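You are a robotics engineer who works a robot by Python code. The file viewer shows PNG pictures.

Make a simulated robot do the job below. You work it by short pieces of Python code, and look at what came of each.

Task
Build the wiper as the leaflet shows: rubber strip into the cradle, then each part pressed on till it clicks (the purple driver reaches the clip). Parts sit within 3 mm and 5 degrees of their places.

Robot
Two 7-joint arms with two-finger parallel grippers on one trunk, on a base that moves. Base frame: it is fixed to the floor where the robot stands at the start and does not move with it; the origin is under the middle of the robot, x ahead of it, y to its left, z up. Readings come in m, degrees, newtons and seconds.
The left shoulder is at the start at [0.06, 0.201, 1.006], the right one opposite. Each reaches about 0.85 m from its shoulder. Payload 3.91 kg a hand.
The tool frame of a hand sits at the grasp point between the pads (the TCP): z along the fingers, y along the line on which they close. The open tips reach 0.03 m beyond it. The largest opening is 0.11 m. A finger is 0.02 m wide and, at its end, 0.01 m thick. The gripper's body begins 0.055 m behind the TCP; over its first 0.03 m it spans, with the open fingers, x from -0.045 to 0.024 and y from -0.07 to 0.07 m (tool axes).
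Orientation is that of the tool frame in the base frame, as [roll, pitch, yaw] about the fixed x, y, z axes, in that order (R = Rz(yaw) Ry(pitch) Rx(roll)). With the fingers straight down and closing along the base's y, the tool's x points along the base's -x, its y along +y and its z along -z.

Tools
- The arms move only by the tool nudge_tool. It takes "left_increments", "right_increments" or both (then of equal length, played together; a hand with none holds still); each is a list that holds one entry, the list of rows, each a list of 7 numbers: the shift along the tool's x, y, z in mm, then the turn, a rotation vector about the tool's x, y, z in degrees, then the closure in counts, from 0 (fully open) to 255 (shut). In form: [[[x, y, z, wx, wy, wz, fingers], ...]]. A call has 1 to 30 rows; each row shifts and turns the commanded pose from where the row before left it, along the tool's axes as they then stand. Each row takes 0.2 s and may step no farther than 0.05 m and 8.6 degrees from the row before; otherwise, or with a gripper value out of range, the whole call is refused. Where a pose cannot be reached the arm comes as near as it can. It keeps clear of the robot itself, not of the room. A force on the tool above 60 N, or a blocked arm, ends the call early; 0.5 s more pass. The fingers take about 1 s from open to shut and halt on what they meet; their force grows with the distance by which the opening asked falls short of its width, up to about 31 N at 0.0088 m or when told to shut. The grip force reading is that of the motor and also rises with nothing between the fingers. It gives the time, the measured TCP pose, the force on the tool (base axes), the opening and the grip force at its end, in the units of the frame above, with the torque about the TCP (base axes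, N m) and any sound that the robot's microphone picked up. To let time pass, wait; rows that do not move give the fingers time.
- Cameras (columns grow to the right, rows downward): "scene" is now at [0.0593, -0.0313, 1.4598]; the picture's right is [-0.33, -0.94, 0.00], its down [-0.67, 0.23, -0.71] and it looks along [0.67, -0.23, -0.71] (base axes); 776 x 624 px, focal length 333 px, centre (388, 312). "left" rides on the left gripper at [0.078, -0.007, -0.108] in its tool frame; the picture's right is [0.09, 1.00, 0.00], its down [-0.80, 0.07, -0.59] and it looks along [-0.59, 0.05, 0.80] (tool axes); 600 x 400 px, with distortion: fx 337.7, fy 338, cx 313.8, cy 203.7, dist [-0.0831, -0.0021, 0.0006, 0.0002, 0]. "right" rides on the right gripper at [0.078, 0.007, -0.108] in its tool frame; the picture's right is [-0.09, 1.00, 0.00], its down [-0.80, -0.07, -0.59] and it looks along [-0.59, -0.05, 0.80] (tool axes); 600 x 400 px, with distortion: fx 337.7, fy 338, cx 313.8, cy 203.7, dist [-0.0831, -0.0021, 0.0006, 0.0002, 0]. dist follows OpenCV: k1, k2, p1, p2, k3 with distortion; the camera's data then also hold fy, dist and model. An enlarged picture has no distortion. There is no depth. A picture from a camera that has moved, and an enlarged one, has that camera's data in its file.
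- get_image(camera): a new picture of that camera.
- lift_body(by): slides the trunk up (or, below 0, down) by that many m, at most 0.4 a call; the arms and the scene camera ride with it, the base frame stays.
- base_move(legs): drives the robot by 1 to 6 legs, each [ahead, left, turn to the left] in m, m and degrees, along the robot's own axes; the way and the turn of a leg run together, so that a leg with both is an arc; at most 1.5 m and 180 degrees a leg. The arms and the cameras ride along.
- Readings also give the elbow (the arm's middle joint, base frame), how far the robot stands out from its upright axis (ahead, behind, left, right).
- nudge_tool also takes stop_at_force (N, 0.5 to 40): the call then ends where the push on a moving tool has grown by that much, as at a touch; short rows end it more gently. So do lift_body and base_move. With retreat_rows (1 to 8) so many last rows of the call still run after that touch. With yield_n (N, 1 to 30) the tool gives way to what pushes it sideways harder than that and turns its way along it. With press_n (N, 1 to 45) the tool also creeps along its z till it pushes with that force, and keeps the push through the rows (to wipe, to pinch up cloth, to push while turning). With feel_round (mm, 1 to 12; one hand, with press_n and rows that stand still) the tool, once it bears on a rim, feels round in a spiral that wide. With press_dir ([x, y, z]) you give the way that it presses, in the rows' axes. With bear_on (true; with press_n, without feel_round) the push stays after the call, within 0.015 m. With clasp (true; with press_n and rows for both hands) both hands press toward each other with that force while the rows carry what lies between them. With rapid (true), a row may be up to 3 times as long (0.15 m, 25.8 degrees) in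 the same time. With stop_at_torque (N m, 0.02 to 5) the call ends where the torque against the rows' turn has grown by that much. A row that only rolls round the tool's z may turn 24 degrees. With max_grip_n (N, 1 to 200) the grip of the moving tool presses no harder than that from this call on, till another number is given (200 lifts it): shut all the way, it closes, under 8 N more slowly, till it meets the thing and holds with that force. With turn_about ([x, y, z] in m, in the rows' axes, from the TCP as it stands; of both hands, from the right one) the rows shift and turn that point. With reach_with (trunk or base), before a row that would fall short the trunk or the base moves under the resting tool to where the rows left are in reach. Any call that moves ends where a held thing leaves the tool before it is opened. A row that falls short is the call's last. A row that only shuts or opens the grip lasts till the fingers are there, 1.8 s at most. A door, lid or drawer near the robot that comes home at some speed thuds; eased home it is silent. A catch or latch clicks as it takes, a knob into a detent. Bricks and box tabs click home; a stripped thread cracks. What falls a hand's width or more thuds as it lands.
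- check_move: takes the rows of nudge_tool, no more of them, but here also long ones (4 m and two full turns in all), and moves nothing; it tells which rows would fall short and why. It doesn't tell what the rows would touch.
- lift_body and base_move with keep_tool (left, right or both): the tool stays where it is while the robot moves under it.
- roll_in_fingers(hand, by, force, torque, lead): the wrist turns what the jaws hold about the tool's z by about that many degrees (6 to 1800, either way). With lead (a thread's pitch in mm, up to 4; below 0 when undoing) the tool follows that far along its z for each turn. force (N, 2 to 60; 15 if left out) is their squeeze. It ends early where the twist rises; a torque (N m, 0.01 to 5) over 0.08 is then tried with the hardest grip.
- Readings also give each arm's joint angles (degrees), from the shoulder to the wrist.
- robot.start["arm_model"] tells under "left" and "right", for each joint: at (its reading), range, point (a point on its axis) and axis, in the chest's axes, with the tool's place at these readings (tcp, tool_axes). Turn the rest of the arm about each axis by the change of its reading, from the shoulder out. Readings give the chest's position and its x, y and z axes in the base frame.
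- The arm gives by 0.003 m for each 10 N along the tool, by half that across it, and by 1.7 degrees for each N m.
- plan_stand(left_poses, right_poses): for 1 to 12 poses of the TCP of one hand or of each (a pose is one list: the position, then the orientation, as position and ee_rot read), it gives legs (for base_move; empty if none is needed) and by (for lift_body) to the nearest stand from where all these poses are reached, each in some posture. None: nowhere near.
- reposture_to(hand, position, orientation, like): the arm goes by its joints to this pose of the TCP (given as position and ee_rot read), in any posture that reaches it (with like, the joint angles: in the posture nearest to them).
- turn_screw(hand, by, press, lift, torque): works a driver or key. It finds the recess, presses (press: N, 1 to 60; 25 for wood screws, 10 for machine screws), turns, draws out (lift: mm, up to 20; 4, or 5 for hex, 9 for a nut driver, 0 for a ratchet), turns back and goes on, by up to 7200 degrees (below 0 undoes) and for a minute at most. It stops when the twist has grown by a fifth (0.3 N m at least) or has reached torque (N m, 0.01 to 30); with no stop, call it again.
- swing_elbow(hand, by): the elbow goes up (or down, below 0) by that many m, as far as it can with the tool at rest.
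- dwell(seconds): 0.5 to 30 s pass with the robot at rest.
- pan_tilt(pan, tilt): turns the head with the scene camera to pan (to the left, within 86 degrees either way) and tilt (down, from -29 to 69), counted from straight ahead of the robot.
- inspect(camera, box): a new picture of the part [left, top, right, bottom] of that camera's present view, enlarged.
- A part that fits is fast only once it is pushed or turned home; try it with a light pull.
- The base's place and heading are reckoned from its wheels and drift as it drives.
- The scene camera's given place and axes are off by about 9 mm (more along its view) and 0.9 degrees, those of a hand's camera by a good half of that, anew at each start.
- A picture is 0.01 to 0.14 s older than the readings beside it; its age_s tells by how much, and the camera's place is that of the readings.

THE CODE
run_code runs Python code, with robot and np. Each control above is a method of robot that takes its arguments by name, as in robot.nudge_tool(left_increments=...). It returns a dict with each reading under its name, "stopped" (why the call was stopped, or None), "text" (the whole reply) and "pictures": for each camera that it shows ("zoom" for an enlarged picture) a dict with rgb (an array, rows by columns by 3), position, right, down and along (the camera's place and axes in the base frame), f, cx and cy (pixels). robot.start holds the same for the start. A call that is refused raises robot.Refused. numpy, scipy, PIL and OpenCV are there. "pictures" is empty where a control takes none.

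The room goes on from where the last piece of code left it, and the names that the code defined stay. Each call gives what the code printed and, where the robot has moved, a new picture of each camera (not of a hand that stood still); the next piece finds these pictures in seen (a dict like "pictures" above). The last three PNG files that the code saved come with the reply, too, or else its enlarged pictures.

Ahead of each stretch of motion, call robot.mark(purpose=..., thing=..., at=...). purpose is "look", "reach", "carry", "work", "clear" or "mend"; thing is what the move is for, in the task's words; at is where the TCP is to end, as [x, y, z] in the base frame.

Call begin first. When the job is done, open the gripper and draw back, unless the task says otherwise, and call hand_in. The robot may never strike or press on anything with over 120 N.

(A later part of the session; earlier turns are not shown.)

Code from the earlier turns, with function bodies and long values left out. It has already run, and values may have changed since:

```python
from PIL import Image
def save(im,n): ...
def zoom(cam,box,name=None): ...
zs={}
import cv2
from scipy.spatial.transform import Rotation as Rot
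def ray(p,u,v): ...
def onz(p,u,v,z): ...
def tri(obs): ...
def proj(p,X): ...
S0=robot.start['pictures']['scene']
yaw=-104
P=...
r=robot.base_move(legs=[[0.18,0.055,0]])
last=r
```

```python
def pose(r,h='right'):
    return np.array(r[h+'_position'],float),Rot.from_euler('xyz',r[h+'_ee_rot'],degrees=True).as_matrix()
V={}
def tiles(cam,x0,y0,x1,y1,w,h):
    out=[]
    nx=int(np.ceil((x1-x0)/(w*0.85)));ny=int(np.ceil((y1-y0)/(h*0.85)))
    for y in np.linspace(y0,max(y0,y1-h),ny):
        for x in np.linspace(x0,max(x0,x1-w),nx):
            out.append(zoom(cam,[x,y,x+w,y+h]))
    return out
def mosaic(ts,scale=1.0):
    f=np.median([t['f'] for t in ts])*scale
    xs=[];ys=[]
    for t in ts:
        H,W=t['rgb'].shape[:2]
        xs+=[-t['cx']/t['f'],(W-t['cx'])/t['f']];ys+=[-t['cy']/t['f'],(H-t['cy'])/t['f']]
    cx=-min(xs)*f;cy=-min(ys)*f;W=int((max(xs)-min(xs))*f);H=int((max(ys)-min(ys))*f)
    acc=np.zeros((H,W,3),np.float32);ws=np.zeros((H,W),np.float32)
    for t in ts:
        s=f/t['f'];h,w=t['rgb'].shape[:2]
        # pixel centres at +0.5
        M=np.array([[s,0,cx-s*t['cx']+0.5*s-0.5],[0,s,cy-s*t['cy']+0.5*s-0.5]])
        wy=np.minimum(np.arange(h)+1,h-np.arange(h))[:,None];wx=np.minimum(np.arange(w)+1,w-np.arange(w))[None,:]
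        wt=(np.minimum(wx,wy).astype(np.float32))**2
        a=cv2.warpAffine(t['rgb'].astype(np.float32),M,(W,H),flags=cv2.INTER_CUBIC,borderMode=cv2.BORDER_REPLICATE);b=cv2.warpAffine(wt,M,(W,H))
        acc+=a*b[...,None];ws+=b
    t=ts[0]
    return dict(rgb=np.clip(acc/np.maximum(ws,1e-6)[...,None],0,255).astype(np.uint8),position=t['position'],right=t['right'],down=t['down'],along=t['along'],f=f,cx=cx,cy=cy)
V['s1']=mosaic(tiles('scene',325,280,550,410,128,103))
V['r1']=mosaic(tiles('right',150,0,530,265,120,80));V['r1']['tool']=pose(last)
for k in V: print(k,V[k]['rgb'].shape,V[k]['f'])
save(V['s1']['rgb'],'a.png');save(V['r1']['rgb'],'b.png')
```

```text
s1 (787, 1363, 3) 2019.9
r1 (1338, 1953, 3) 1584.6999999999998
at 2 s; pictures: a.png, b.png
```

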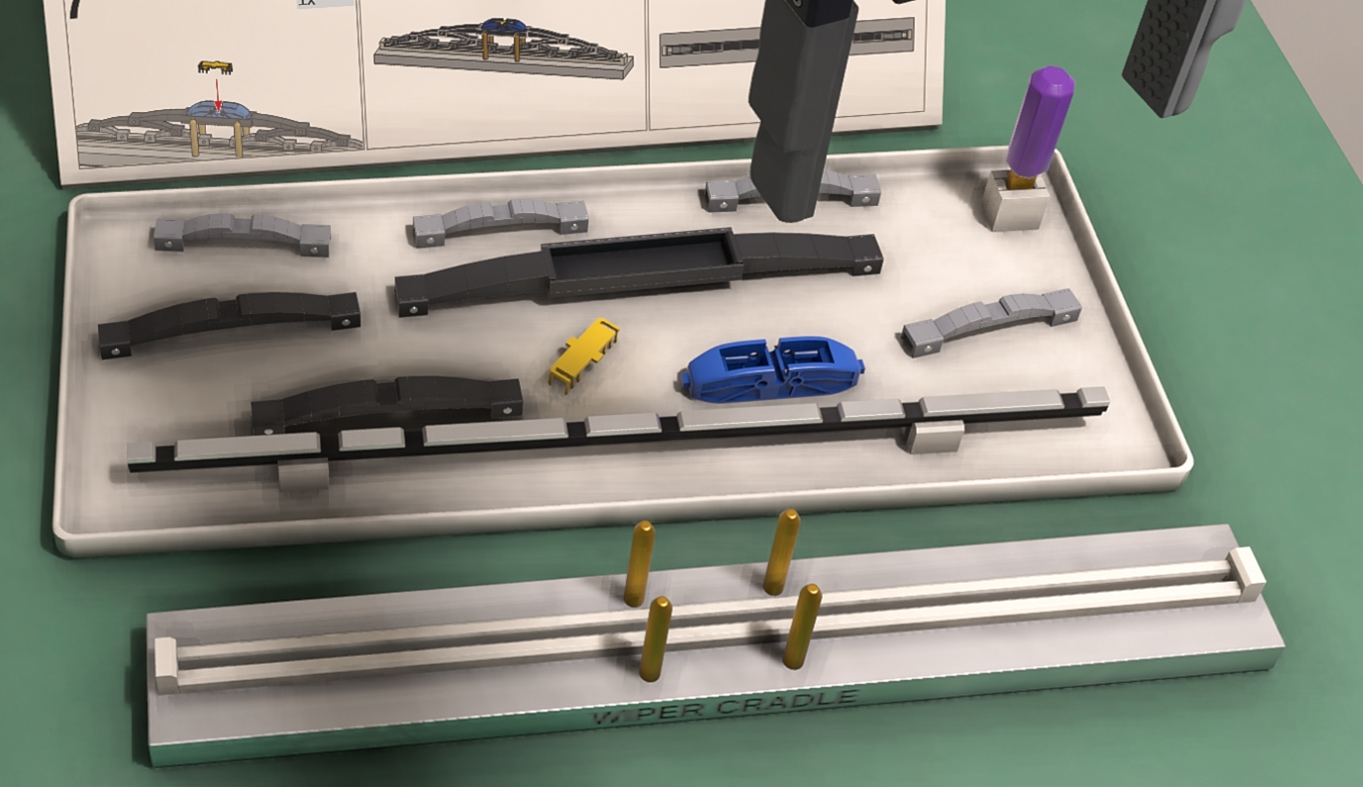

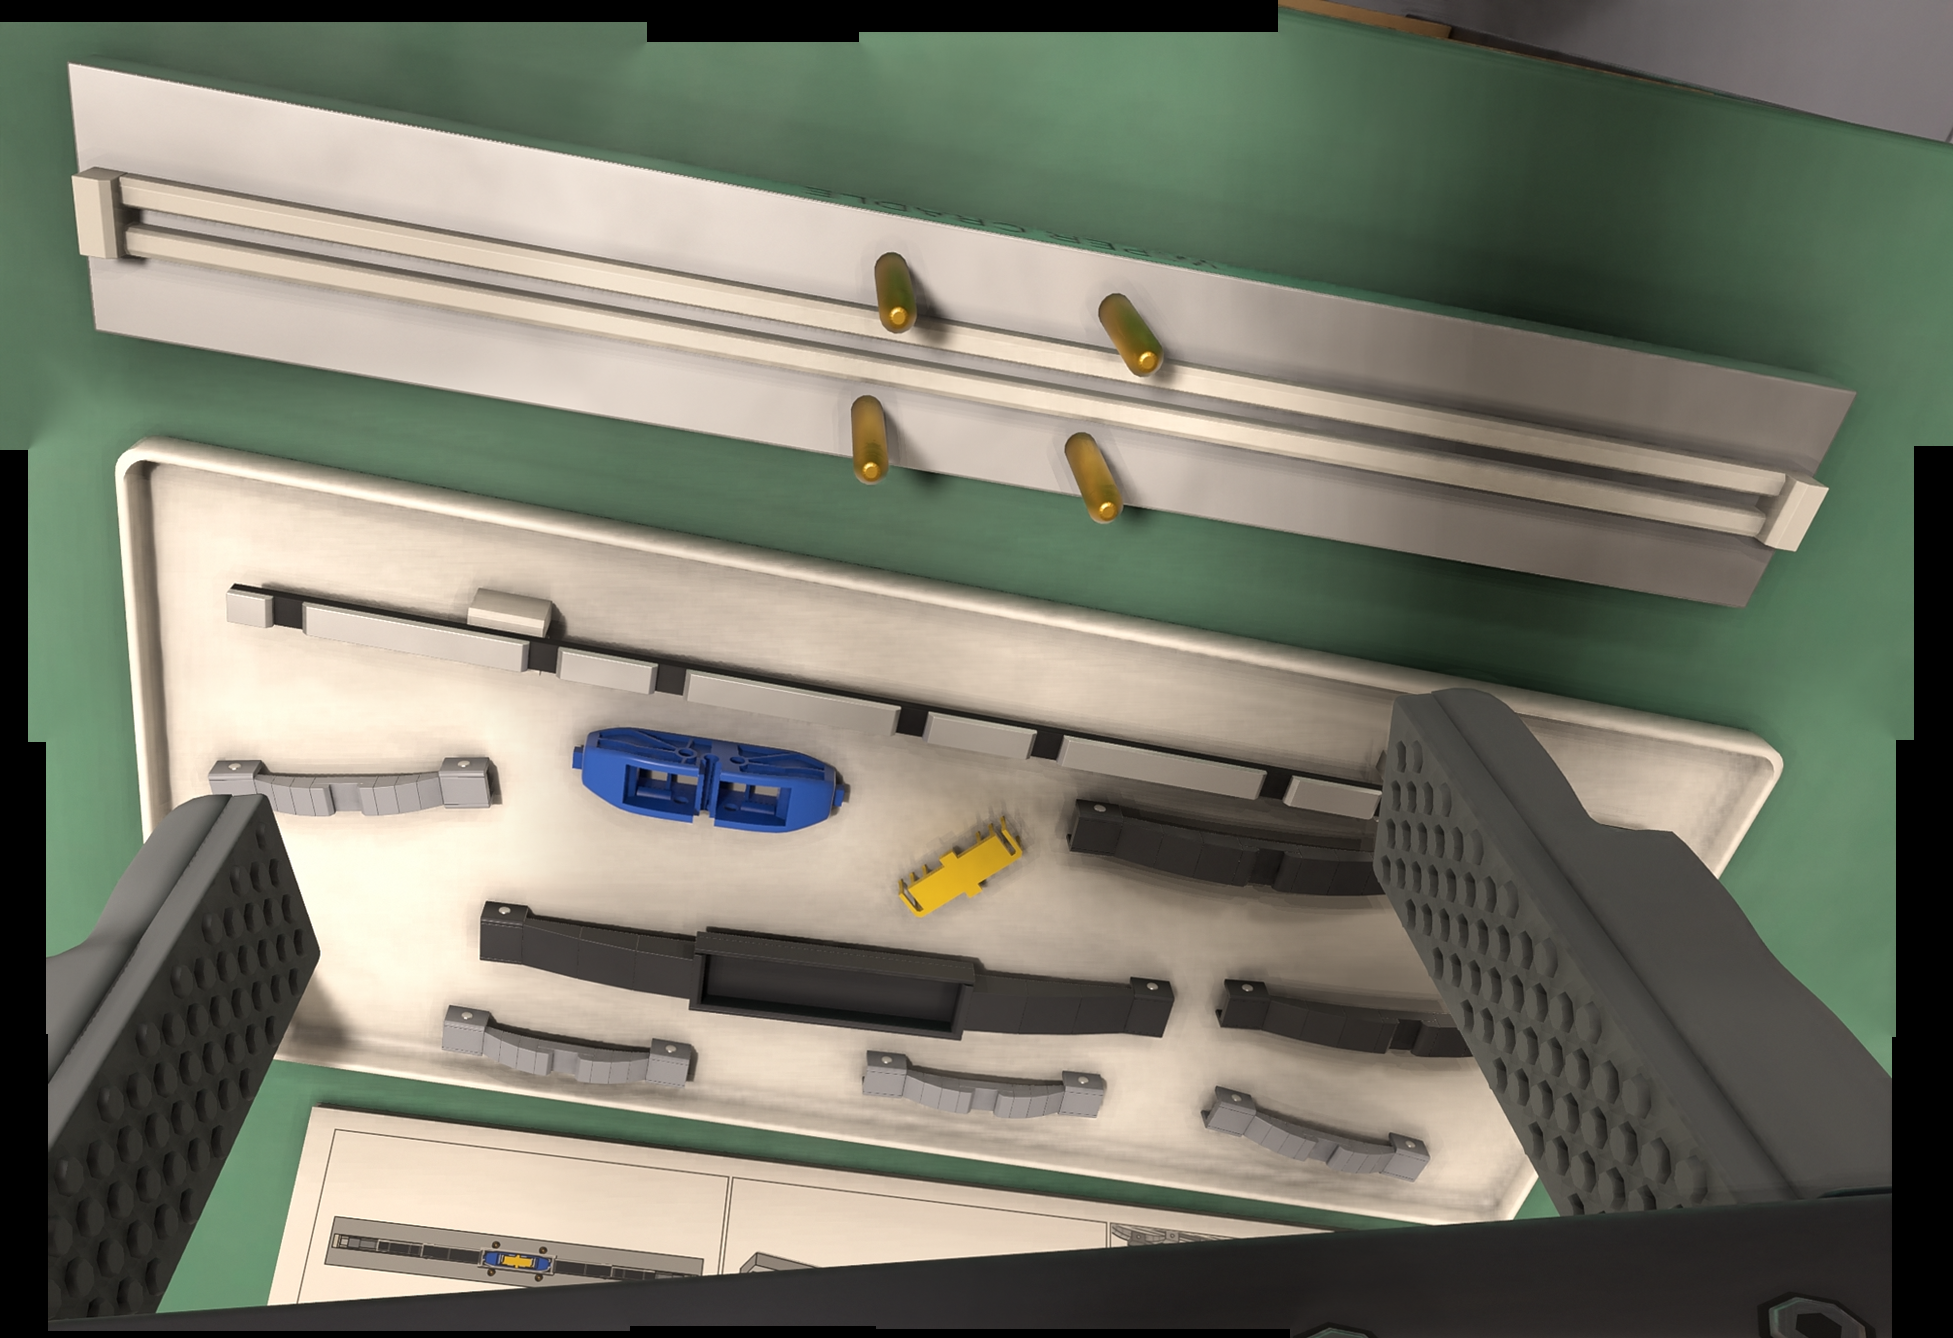

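```python
OBS={}  # name -> {view:(u,v)}
def add(view,d):
    for n,uv in d.items(): OBS.setdefault(n,{})[view]=tuple(uv)
add('s1',{'pFL':(645,525),'pFR':(792,513),'pNL':(662,601),'pNR':(813,588),'cFL':(147,613),'cFR':(1228,524),'cNR':(1284,646),'cNL':(149,745),
'g1a':(169,243),'g1b':(315,248),'g2a':(429,238),'g2b':(573,225),'g3a':(722,202),'g3b':(866,197),'g4a':(927,347),'g4b':(1068,315),'m1b':(346,320),'m2b':(507,411),'bwa':(413,308),'bwb':(868,268)})
add('r1',{'pFL':(1107,510),'pFR':(871,470),'pNL':(1148,359),'pNR':(898,316),'cFL':(1744,607),'cFR':(95,329),'cNR':(68,63),'cNL':(1856,392),
'g1a':(1410,1144),'g1b':(1236,1098),'g2a':(1083,1080),'g2b':(886,1059),'g3a':(671,1049),'g3b':(467,1015),'g4a':(464,765),'g4b':(235,767),'m1b':(1247,988),'m2b':(1100,808),'bwa':(1153,987),'bwb':(505,911)})
for n,o in OBS.items(): print(n,*tri([(V[k],*uv) for k,uv in o.items()]))
a=onz(V['r1'],228,607,0.825);b=onz(V['r1'],1376,805,0.825);c=onz(V['r1'],978,737,0.825);print(a,b,c,np.degrees(np.arctan2(*(b-a)[[1,0]])))
def Rdown(yaw): return Rot.from_euler('xyz',[180,0,yaw],degrees=True).as_matrix()
def cnt(w): return float(np.clip(255*(1-w/0.11),0,255))
def rows_from(p,R,path):
    rows=[]
    for q,Q,g in path:
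        rows.append([*(1000*R.T@(q-p)),*np.degrees(Rot.from_matrix(R.T@Q).as_rotvec()),int(round(g))]);p,R=q,Q
    return [[float(x) for x in r[:6]]+[r[6]] for r in rows]
def line(p,R,q,Q,g0,g1,step=0.035,ang=8.0,nmin=1,ease=True):
    rv=Rot.from_matrix(R.T@Q).as_rotvec()
    for n in range(nmin,31):
        t=np.arange(n+1)/n
        s=0.5*t+0.5*(3*t*t-2*t**3) if ease else t
        if np.diff(s).max()*np.linalg.norm(q-p)<=step and np.diff(s).max()*np.degrees(np.linalg.norm(rv))<=ang: break
    return [(p+(q-p)*x,R@Rot.from_rotvec(rv*x).as_matrix(),g0+(g1-g0)*x) for x in s[1:]]
p,R=pose(last)
rows=rows_from(p,R,line(p,R,np.array([c[0],c[1],0.97]),Rdown(-104),0,cnt(0.05)))
print(len(rows));print(robot.check_move(right_increments=[rows])['text'])
```

```text
pFL [ 0.5933 -0.2064  0.8741] [np.float64(8.8), np.float64(8.8)]
pFR [ 0.5784 -0.2562  0.8788] [np.float64(9.0), np.float64(9.0)]
pNL [ 0.5619 -0.1984  0.8765] [np.float64(8.7), np.float64(8.7)]
pNR [ 0.548  -0.2483  0.8805] [np.float64(8.8), np.float64(8.8)]
cFL [ 0.65   -0.0355  0.8236] [np.float64(7.6), np.float64(7.6)]
cFR [ 0.5363 -0.413   0.863 ] [np.float64(8.4), np.float64(8.4)]
cNR [ 0.4894 -0.4024  0.8598] [np.float64(7.8), np.float64(7.8)]
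cNL [ 0.5969 -0.0229  0.8254] [np.float64(7.6), np.float64(7.6)]
g1a [ 0.8444 -0.0933  0.8052] [np.float64(7.8), np.float64(7.8)]
g1b [ 0.8194 -0.1537  0.805 ] [np.float64(8.4), np.float64(8.4)]
g2a [ 0.8096 -0.2044  0.8028] [np.float64(9.1), np.float64(9.1)]
g2b [ 0.7963 -0.2692  0.8014] [np.float64(9.7), np.float64(9.7)]
g3a [ 0.7854 -0.339   0.8027] [np.float64(10.5), np.float64(10.5)]
g3b [ 0.76   -0.3987  0.8109] [np.float64(10.9), np.float64(10.9)]
g4a [ 0.6638 -0.3722  0.8275] [np.float64(10.5), np.float64(10.5)]
g4b [ 0.6474 -0.4233  0.8485] [np.float64(10.1), np.float64(10.1)]
m1b [ 0.7724 -0.1531  0.8078] [np.float64(8.6), np.float64(8.6)]
m2b [ 0.7017 -0.1996  0.811 ] [np.float64(8.7), np.float64(8.7)]
bwa [ 0.7698 -0.1826  0.8072] [np.float64(8.7), np.float64(8.7)]
bwb [ 0.7187 -0.3762  0.8158] [np.float64(10.3), np.float64(10.3)]
[ 0.6061 -0.4279  0.825 ] [ 0.6906 -0.1284  0.825 ] [ 0.6599 -0.2378  0.825 ] 74.23152555513236
12
every row is in reach
at 2 s; pictures: scene
```

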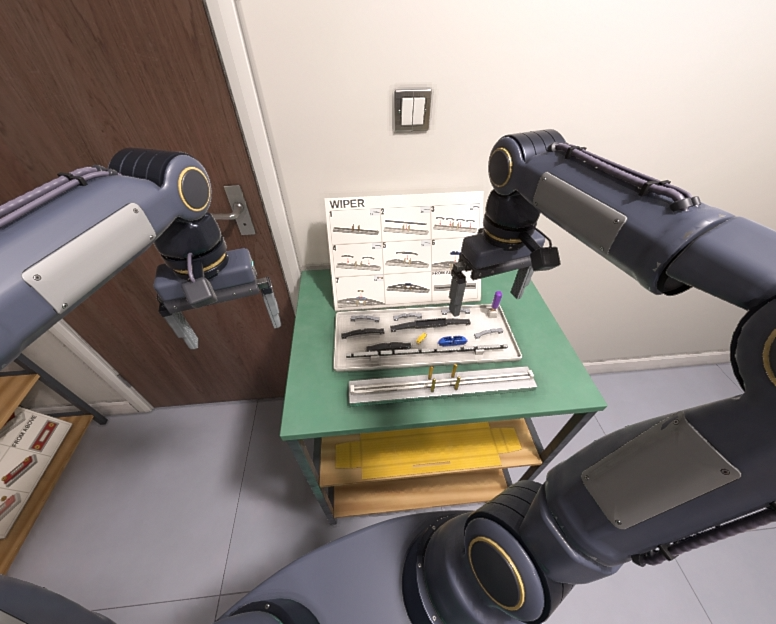

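```python
G=[0.0]
LOG=[]
def brief(r):
    print('t',r.get('time_s'),'pos',r['right_position'],'rot',r['right_ee_rot'],'F',r['right_ft_force'],'T',r['right_wrist_torque'],'w',r['right_width'],'gf',r['right_finger_force'],'stopped',r['stopped'])
    known=('time_s','left_','right_','trunk','robot x','stands out','chest','head pan','at ')
    ex=[l for l in r['text'].split('\n') if l.strip() and not l.startswith(known)]
    if ex: print('   >>',' | '.join(ex))
def run(path,start=None,**kw):
    global last,CMD
    p,R=start if start is not None else pose(last)
    rows=rows_from(p,R,path)
    r=robot.nudge_tool(right_increments=[rows],**kw);last=r;G[0]=path[-1][2];CMD=(path[-1][0],path[-1][1]);LOG.append((CMD,r['text']))
    brief(r)
    q,Q=pose(r);print('   err mm',1000*(q-path[-1][0]),'deg',np.degrees(Rot.from_matrix(Q@path[-1][1].T).as_rotvec()))
    return r
robot.mark(purpose='reach',thing='rubber strip',at=[0.66,-0.238,0.97])
p,R=pose(last)
r=run(line(p,R,np.array([0.66,-0.238,0.97]),Rdown(-105.5),0,cnt(0.05)))
print(r['text'])
V['r2']=mosaic(tiles('right',20,0,600,290,180,120));V['r2']['tool']=pose(last);save(V['r2']['rgb'],'a.png')
```

```text
t 5.4 pos [0.6597, -0.2346, 0.9711] rot [-179.8, 0.2, -105.3] F [0.4, 0.5, 0.3] T [-0.02, 0.03, 0.04] w 0.0502 gf 0.1 stopped None
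   >> right joints allow a turn about the tool's z of: [300.0, -110.0]
   err mm [-0.3  3.4  1.1] deg [ 0.1397 -0.2459  0.1997]
time_s: 5.4
left_position: [0.6177, 0.1322, 1.1165]
left_ee_rot: [180.0, -0.1, 179.9]
left_ft_force: [-0.1, 0.4, -0.5]
left_wrist_torque: [0.01, 0.02, 0.01]
left_width: 0.1099
left_finger_force: 0.0
left_joint angles: [-29.6, 22.7, 1.5, 77.8, -17.7, 90.1, 32.6]
left_elbow: [0.3569, 0.3045, 1.3209]
right_position: [0.6597, -0.2346, 0.9711]
right_ee_rot: [-179.8, 0.2, -105.3]
right_ft_force: [0.4, 0.5, 0.3]
right_wrist_torque: [-0.02, 0.03, 0.04]
right_width: 0.0502
right_finger_force: 0.1
right_joint angles: [-1.0, 23.0, -5.5, 89.9, -19.5, 66.7, -71.2]
right_elbow: [0.3696, -0.2538, 1.2975]
right joints allow a turn about the tool's z of: [300.0, -110.0]
trunk travel left (down, up): [-0.45, 0.14]
robot x, y, heading: [0.1807, 0.0512, -0.1]
stands out: [0.542, 0.287, 0.322, 0.388]
chest position: [0.1822, 0.0531, 1.0063]
chest axes: [[1.0, -0.0025, -0.0018], [0.0025, 1.0, 0.0004], [0.0018, -0.0005, 1.0]]
head pan, tilt: [-19.2, 45.1]
at 5 s; pictures: scene, right, a.png
```

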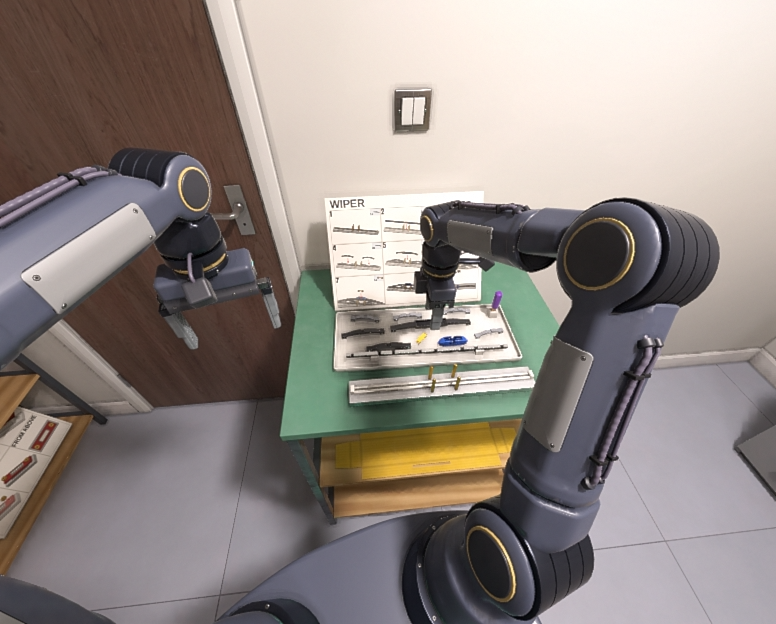

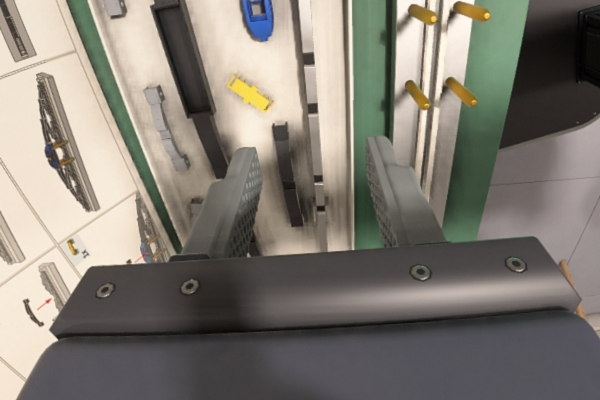

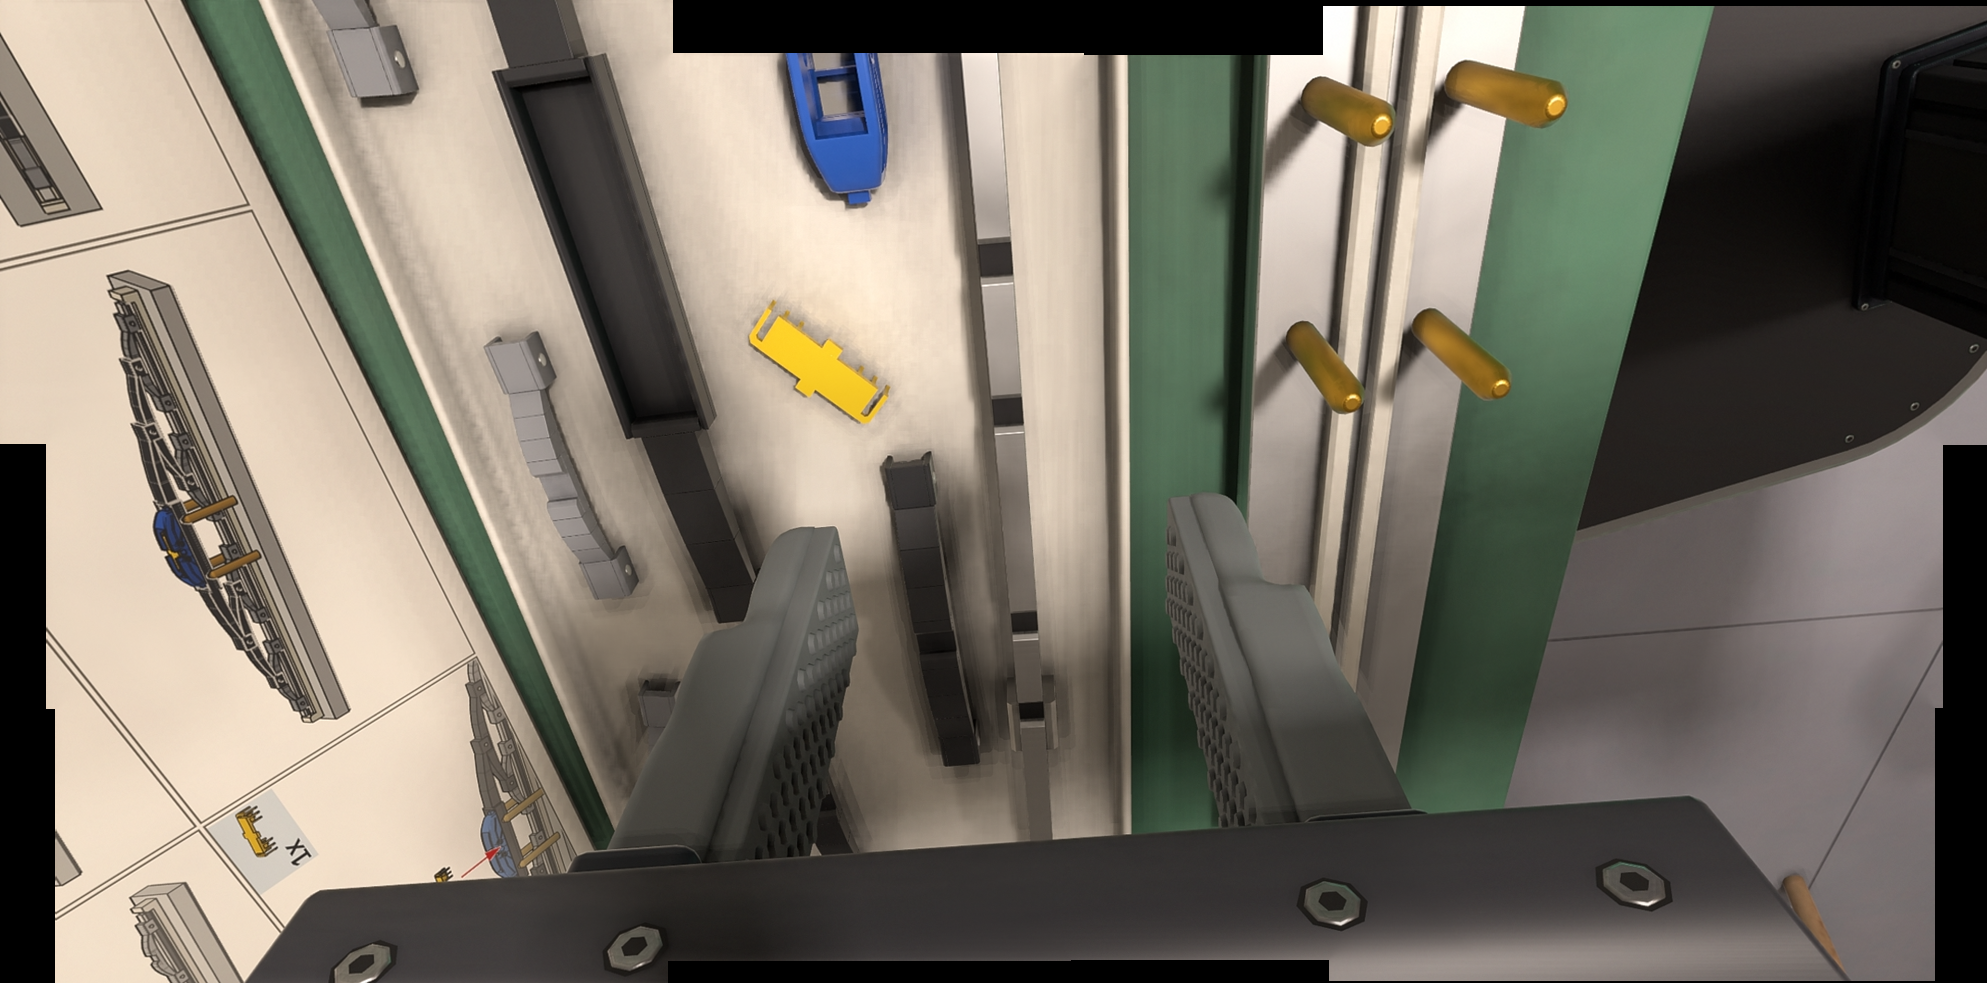

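```python
def camR(v): return np.stack([v['right'],v['down'],v['along']],1)
def mount(v,t):
    p,R=t; return R.T@(v['position']-p)*1000, Rot.from_matrix(R.T@camR(v)).as_rotvec()*180/np.pi
print(mount(robot.start['pictures']['right'],pose(robot.start)))
print(mount(V['r1'],V['r1']['tool']));print(mount(V['r2'],V['r2']['tool']))
print(mount(robot.start['pictures']['left'],pose(robot.start,'left')))
for i in range(3):
    r=robot.get_image(camera='right');print(r['text'][:200],r['pictures']['right']['position'],r['pictures']['right']['along'])
print(seen['scene']['position'],V['s1']['position'],seen['scene']['along'],V['s1']['along'])
```

```text
(array([  76.5919,    7.5082, -109.8798]), array([-27.7081, -30.1609,  91.5305]))
(array([  77.0186,    8.4319, -108.0657]), array([-27.6534, -30.0353,  91.4833]))
(array([  78.3962,    5.2356, -108.0932]), array([-27.5164, -30.0881,  91.511 ]))
(array([  78.1   ,   -6.4885, -107.9888]), array([-29.4929, -26.6827,  81.9468]))
taken [ 0.6335 -0.3091  1.0789] [ 0.21    0.558  -0.8029]
taken [ 0.6335 -0.3091  1.0789] [ 0.21    0.558  -0.8029]
taken [ 0.6335 -0.3091  1.0789] [ 0.21    0.558  -0.8029]
[0.2391 0.0223 1.4598] [0.2385 0.0222 1.4598] [ 0.6649 -0.2338 -0.7094] [ 0.6653 -0.2337 -0.7091]
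at 5 s; pictures: none, as the robot has not moved
```

```python
from scipy.optimize import least_squares
from PIL import ImageDraw
add('r2',{'pFR':(1381,125),'pNR':(1555,104),'pFL':(1352,403),'pNL':(1500,388),'g3a':(400,59),'g2b':(542,356),'g2a':(629,573),'lf1':(249,208),'lf2':(476,656),'bxFR':(493,70),'bxFL':(626,437)})
add('r1',{'lf1':(730,1177),'lf2':(1108,1222),'bxFR':(690,1007),'bxFL':(961,1039)})
add('s1',{'lf1':(648,130),'lf2':(366,148),'bxFR':(732,229),'bxFL':(541,245)})
def sheet(items,name,half=20,sc=5,cols=8):
    n=len(items);rows=(n+cols-1)//cols;S=2*half*sc
    im=Image.new('RGB',(S*min(cols,n),S*rows));d=ImageDraw.Draw(im)
    for i,(lab,v,(u,w)) in enumerate(items):
        M=np.array([[sc,0,S/2-sc*(u-0.5)-0.5],[0,sc,S/2-sc*(w-0.5)-0.5]],float)
        c=cv2.warpAffine(v['rgb'],M,(S,S),flags=cv2.INTER_CUBIC)
        if c.mean()<70: c=(255*(c/255.)**0.6).astype(np.uint8)
        x0,y0=(i%cols)*S,(i//cols)*S;im.paste(Image.fromarray(c),(x0,y0))
        for a,b in((-12,-4),(4,12)):
            d.line([x0+S/2+a,y0+S/2,x0+S/2+b,y0+S/2],fill=(255,0,0));d.line([x0+S/2,y0+S/2+a,x0+S/2,y0+S/2+b],fill=(255,0,0))
        d.text((x0+2,y0+2),f'{lab} {u:.0f},{w:.0f}',fill=(0,255,255));d.rectangle([x0,y0,x0+S,y0+S],outline=(0,0,0))
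    im.save(name)
its=[(n+' '+k,V[k],uv) for n,o in OBS.items() if 'r2' in o for k,uv in o.items()]
sheet(its,'a.png',cols=9)
its=[(n+' '+k,V[k],uv) for n,o in OBS.items() if 'r2' not in o for k,uv in o.items()]
sheet(its,'b.png',cols=8)
```

```text
at 5 s; pictures: a.png, b.png
```

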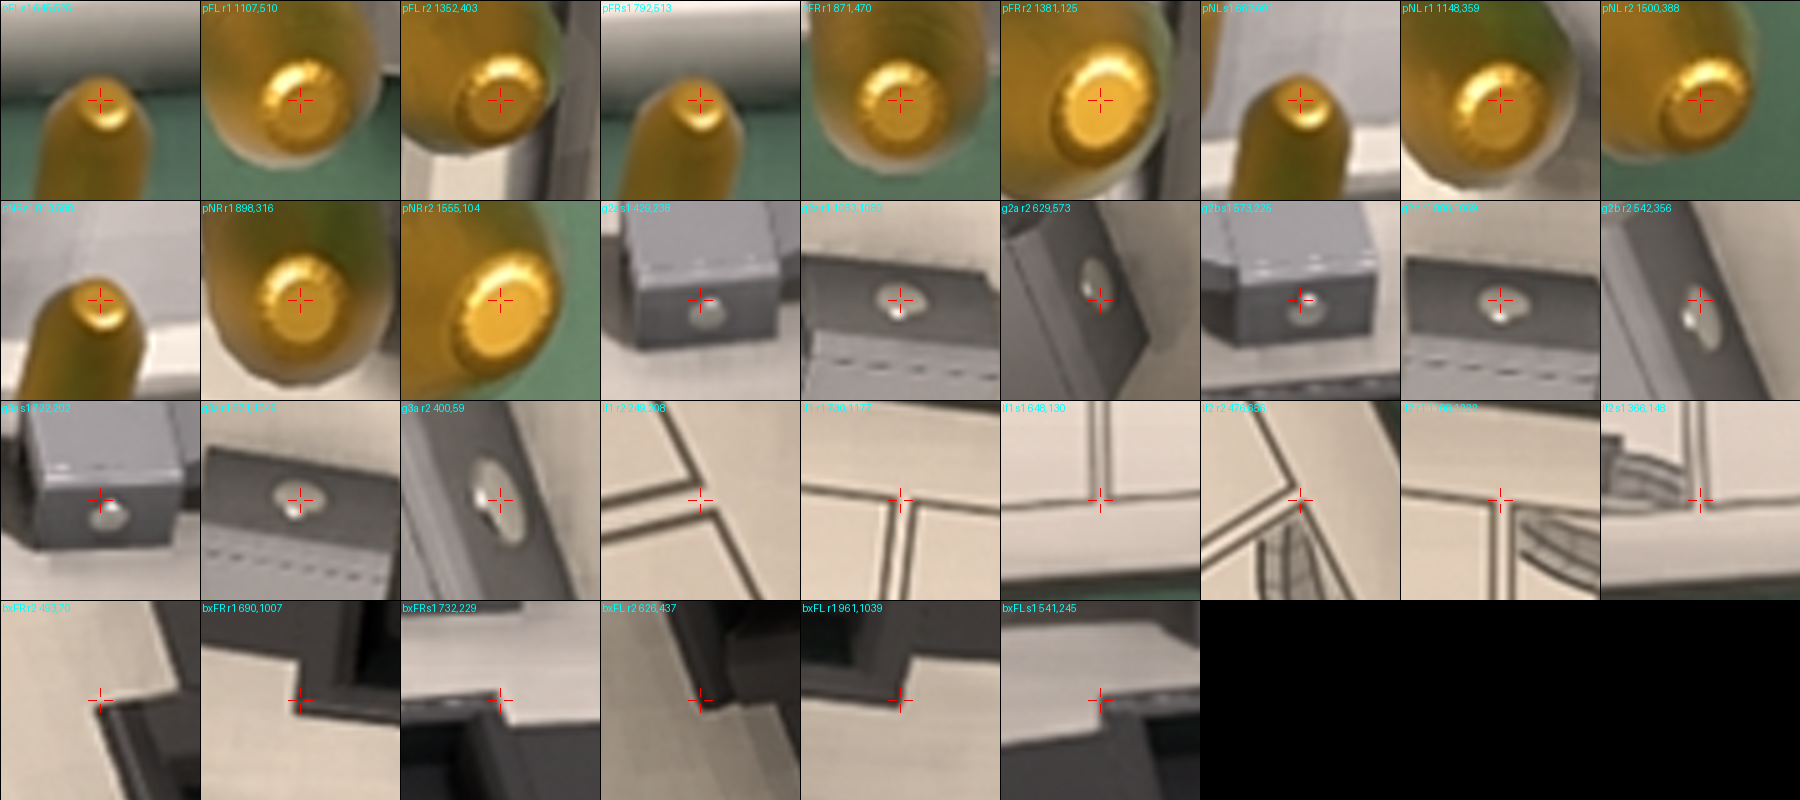

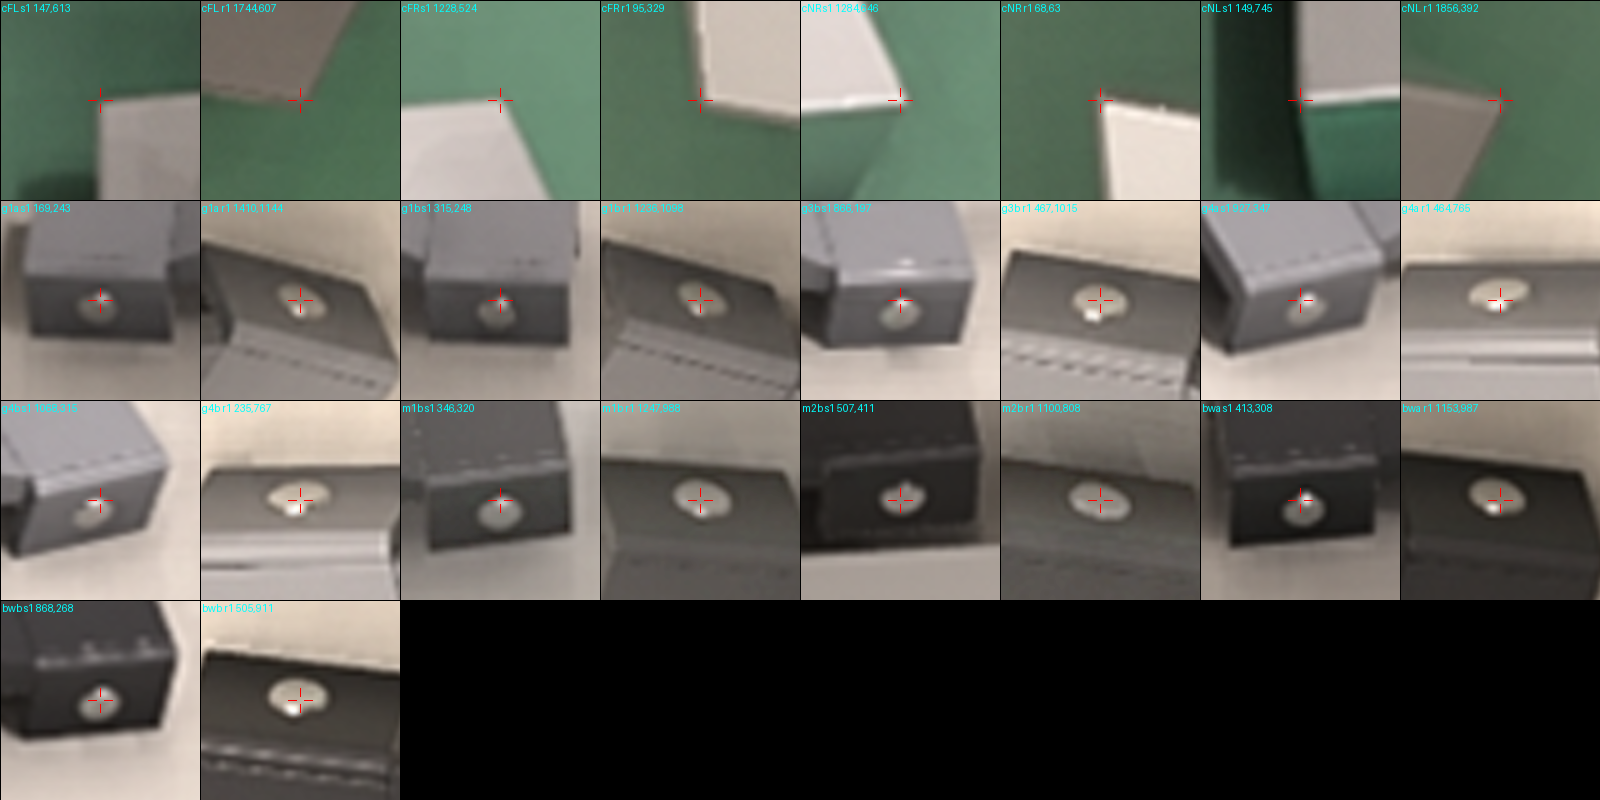

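```python
def adj(d,sc=5):
    for n,o in d.items():
        for k,(a,b) in o.items():
            u,v=OBS[n][k];OBS[n][k]=(u+a/sc,v+b/sc)
adj({'pFL':{'s1':(0,-2),'r1':(8,12),'r2':(0,7)},'pFR':{'s1':(0,-2),'r1':(2,11),'r2':(3,12)},'pNL':{'s1':(2,-4),'r1':(2,11),'r2':(6,7)},'pNR':{'r1':(2,11),'r2':(8,17)},
'g2a':{'s1':(6,13),'r1':(1,0),'r2':(-3,-16)},'g2b':{'s1':(6,10),'r1':(3,2),'r2':(4,18)},'g3a':{'s1':(9,15),'r1':(-1,-2)},
'lf1':{'r2':(7,-2),'r1':(4,2),'s1':(0,-3)},'lf2':{'r2':(-1,-5),'r1':(3,3),'s1':(0,6)},'bxFR':{'r2':(-3,7),'r1':(-6,12),'s1':(1,-8)},'bxFL':{'r2':(1,11),'r1':(2,8),'s1':(0,-3)},
'cFL':{'s1':(-1,0),'r1':(1,4)},'cFR':{'s1':(3,-1),'r1':(0,7)},'cNR':{'s1':(7,3)},'cNL':{'s1':(-2,2),'r1':(3,1)},
'g1a':{'s1':(-2,8),'r1':(1,1)},'g1b':{'s1':(-3,13),'r1':(2,-2)},'g3b':{'s1':(0,13),'r1':(-1,1)},'g4a':{'s1':(6,8),'r1':(-1,-8)},'g4b':{'s1':(-7,14),'r1':(-1,-4)},
'm1b':{'s1':(0,13),'r1':(2,-2)},'m2b':{'s1':(2,-1)},'bwa':{'s1':(4,11),'r1':(-2,-4)},'bwb':{'s1':(0,4),'r1':(-2,-4)}})
MS=[mount(robot.start['pictures']['right'],pose(robot.start)),mount(V['r1'],V['r1']['tool']),mount(V['r2'],V['r2']['tool'])]
Mp=np.array([0.078,0.007,-0.108]);MR=Rot.from_rotvec(np.mean([m[1] for m in MS],0),degrees=True).as_matrix();print(MR)
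def toolof(v):
    R=camR(v);U,_,W=np.linalg.svd(R);R=U@W
    Rt=R@MR.T;return np.array(v['position'])-Rt@Mp,Rt
CAL={'r':np.zeros(6),'s':np.zeros(6)}
def fix(v,cam,cal=None):
    d=(cal or CAL)[cam];R=camR(v);U,_,W=np.linalg.svd(R);R=U@W
    R2=R@Rot.from_rotvec(d[3:]).as_matrix()
    o={k:x for k,x in v.items()};o.update(position=np.array(v['position'])+R@d[:3],right=R2[:,0],down=R2[:,1],along=R2[:,2]);return o
def C(k): return fix(V[k],k[0])
LEVEL=[['pFL','pFR','pNL','pNR'],['cFL','cFR','cNL','cNR'],['g1a','g1b','g2a','g2b','g3a','g3b','g4a','g4b'],['bxFR','bxFL'],['lf1','lf2'],['bwa','bwb']]
TOBS=[]  # (view, tool point, uv)
def ba(usef=True,verbose=True):
    names=[n for n,o in OBS.items() if len(o)>=2];idx={n:i for i,n in enumerate(names)}
    X0=[tri([(C(k),*uv) for k,uv in OBS[n].items()])[0] for n in names]
    def res(x,det=False):
        cal={'r':x[:6],'s':x[6:12]};X=x[12:].reshape(-1,3);F={k:fix(v,k[0],cal) for k,v in V.items()};out=[];lab=[]
        for n in names:
            for k,uv in OBS[n].items():
                e=proj(F[k],X[idx[n]])-uv;dist=np.linalg.norm(X[idx[n]]-F[k]['position']);mm=e/F[k]['f']*dist*1000
                out+=list(mm/(0.15 if k[0]=='r' else 0.25));lab.append((n,k,np.round(mm,2)))
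        for g in LEVEL:
            z=np.array([X[idx[n]][2] for n in g if n in idx]);out+=list((z-z.mean())/0.0002)
        if usef:
            for k,P,uv in TOBS:
                p,R=toolof(V[k]);e=proj(F[k],p+R@P)-uv;mm=e/F[k]['f']*160;out+=list(mm/0.4);lab.append(('finger',k,np.round(mm,2)))
        out+=list(x[:3]/0.004)+list(x[3:6]/0.009)+list(x[6:9]/0.008)+list(x[9:12]/0.015)
        return lab if det else np.array(out)
    s=least_squares(res,np.r_[CAL['r'],CAL['s'],np.ravel(X0)],loss='soft_l1',x_scale=0.001)
    CAL['r']=s.x[:6];CAL['s']=s.x[6:12];cov=np.linalg.inv(s.jac.T@s.jac);sd=np.sqrt(np.diag(cov))
    PT={n:s.x[12:].reshape(-1,3)[idx[n]] for n in names}
    print('cost',s.cost,'n',len(s.fun));print('hand',s.x[:3]*1e3,np.degrees(s.x[3:6]),'sd',sd[:3]*1e3,np.degrees(sd[3:6]));print('scene',s.x[6:9]*1e3,np.degrees(s.x[9:12]))
    if verbose:
        for n in names: print(n,PT[n],sd[12:].reshape(-1,3)[idx[n]]*1e3)
    print([l for l in res(s.x,True) if np.abs(l[2]).max()>0.35])
    return PT
PT=ba()
V['rf0a']=zs['f0a'];V['rf0b']=zs['f0b']
def intool_y(k,u,v,y):
    p,R=toolof(V[k]);o,d=ray(C(k),u,v);o=R.T@(o-p);d=R.T@d;return (o+d*(y-o[1])/d[1])*1000
def intool_z(k,u,v,z):
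    p,R=toolof(V[k]);o,d=ray(C(k),u,v);o=R.T@(o-p);d=R.T@d;return (o+d*(z-o[2])/d[2])*1000
for k,u,v in [('rf0a',326,118),('rf0a',382,281),('rf0b',152,121),('rf0b',130,295),('r2',837,528),('r2',1168,499)]: print(k,intool_z(k,u,v,0.03))
```

```text
[[-0.0878 -0.8012 -0.5919]
 [ 0.9961 -0.0711 -0.0515]
 [-0.0008 -0.5941  0.8044]]
cost 10.203345395748443 n 152
hand [0.6974 0.3036 1.4264] [ 0.0021  0.2654 -0.0059] sd [0.9815 2.5078 3.3339] [0.1113 0.2556 0.3459]
scene [  0.0168   2.2786 -17.8261] [-0.7425  0.3726  0.4525]
pFL [ 0.5904 -0.2065  0.8621] [0.2757 0.2904 4.0588]
pFR [ 0.5769 -0.2586  0.8622] [0.6359 0.4787 4.064 ]
pNL [ 0.5592 -0.1986  0.862 ] [0.258  0.3294 4.0556]
pNR [ 0.5459 -0.2506  0.8622] [0.598  0.533  4.0598]
cFL [ 0.6476 -0.0313  0.813 ] [1.1529 0.7073 4.1277]
cFR [ 0.5422 -0.44    0.8129] [1.9831 1.0672 4.132 ]
cNR [ 0.4889 -0.4261  0.8129] [1.8932 1.1733 4.1332]
cNL [ 0.5941 -0.0175  0.8129] [1.1985 0.5696 4.1295]
g1a [ 0.836  -0.0922  0.8037] [1.3263 1.9072 4.1374]
g1b [ 0.8101 -0.1526  0.8037] [1.0487 1.7008 4.139 ]
g2a [ 0.7979 -0.2036  0.8037] [0.9822 1.6192 4.1336]
g2b [ 0.7834 -0.2677  0.8037] [1.1078 1.5602 4.1399]
g3a [ 0.7725 -0.3374  0.8037] [1.4392 1.5712 4.1452]
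g3b [ 0.7535 -0.4003  0.8037] [1.8253 1.5573 4.1428]
g4a [ 0.6661 -0.3812  0.8037] [1.5797 1.006  4.141 ]
g4b [ 0.661  -0.4467  0.8037] [2.0498 1.1473 4.1413]
m1b [ 0.7654 -0.1519  0.8037] [0.9284 1.375  4.1576]
m2b [ 0.6969 -0.1992  0.8038] [0.6812 0.8963 4.1664]
bwa [ 0.762  -0.1819  0.8039] [0.9061 1.3535 4.1675]
bwb [ 0.7156 -0.3799  0.8038] [1.6672 1.3056 4.1732]
lf1 [ 0.8268 -0.3245  0.8069] [1.4984 1.9247 4.1677]
lf2 [ 0.8601 -0.1949  0.8069] [1.2353 2.0751 4.1534]
bxFR [ 0.7479 -0.327   0.8176] [1.3495 1.408  4.1474]
bxFL [ 0.7677 -0.2437  0.8175] [1.0011 1.4284 4.1403]
[]
rf0a [  9.7142 -52.658   30.    ]
rf0a [ -8.886 -52.503  30.   ]
rf0b [10.3852 54.7469 30.    ]
rf0b [-8.4523 54.8727 30.    ]
r2 [  9.6744 -23.7247  30.    ]
r2 [10.0914 25.9459 30.    ]
at 5 s; pictures: none, as the robot has not moved
```

```python
V['rf1a']=zoom('right',[190,130,310,210]);V['rf1b']=zoom('right',[330,120,450,200])
its=[('a',V['rf0a'],(326,118)),('a',V['rf0a'],(382,281)),('b',V['rf0b'],(152,121)),('b',V['rf0b'],(130,295))]
for P in [(0.0097,-0.0237,0.03),(-0.0089,-0.0237,0.03)]:
    p,R=toolof(V['rf1a']);its.append(('1a',V['rf1a'],proj(C('rf1a'),p+R@P)))
for P in [(0.0101,0.0259,0.03),(-0.0085,0.0259,0.03)]:
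    p,R=toolof(V['rf1b']);its.append(('1b',V['rf1b'],proj(C('rf1b'),p+R@P)))
sheet(its,'a.png',half=50,sc=4,cols=4)
save(np.hstack([V['rf1a']['rgb'],V['rf1b']['rgb']]),'b.png')
```

```text
at 5 s; pictures: a.png, b.png
```

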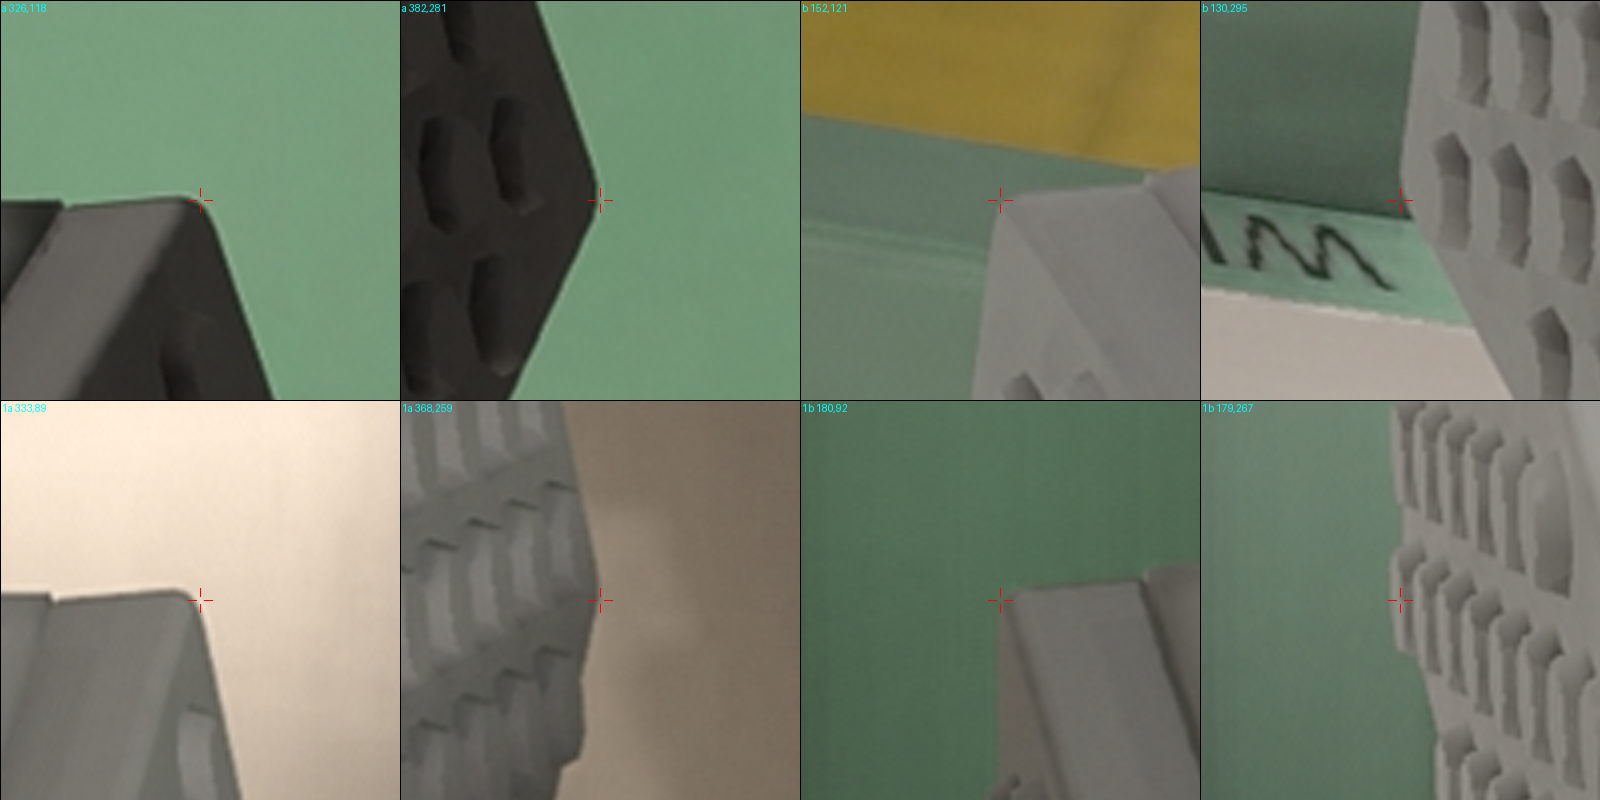

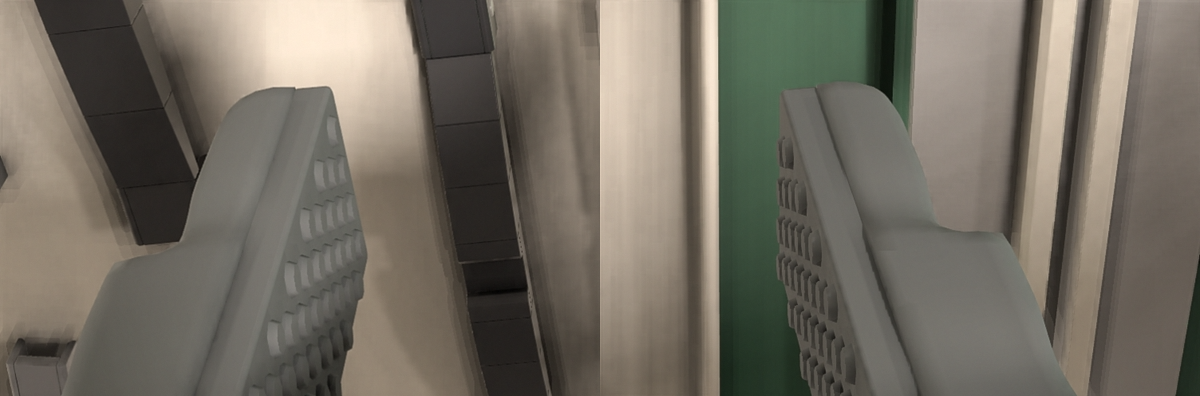

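```python
def ray_tool(k,u,v):
    p,R=toolof(V[k]);o,d=ray(C(k),u,v);return R.T@(o-p),R.T@d
def tri_r(rs):
    A=np.zeros((3,3));b=np.zeros(3)
    for o,d in rs:
        M=np.eye(3)-np.outer(d,d);A+=M;b+=M@o
    X=np.linalg.solve(A,b);return X*1000,[round(float(1000*np.linalg.norm(np.cross(X-o,d))),2) for o,d in rs]
u1=its[4][2]+np.array([(53-200)/4,0]);u2=its[6][2]+np.array([143/4,-5])
FN=[('rf0a',(292.25,120.0),-1,0.1099),('rf1a',tuple(u1),-1,0.0502),('rf0b',(188.25,117.0),1,0.1099),('rf1b',tuple(u2),1,0.0502)]
for s in(-1,1):
    rs=[]
    for k,uv,sg,w in FN:
        if sg==s:
            o,d=ray_tool(k,*uv);rs.append((o-np.array([0,sg*w/2,0]),d))
    print(s,tri_r(rs))
for k,uv,sg,w in FN: print(k,intool_z(k,*uv,0.03))
```

```text
-1 (array([ 7.4848, -3.2191, 34.9233]), [0.1, 0.1])
1 (array([ 8.3537,  4.6901, 34.2292]), [0.09, 0.09])
rf0a [  9.7862 -55.9065  30.    ]
rf1a [  9.9947 -27.0636  30.    ]
rf0b [10.4967 58.0682 30.    ]
rf1b [10.3121 29.132  30.    ]
at 5 s; pictures: none, as the robot has not moved
```

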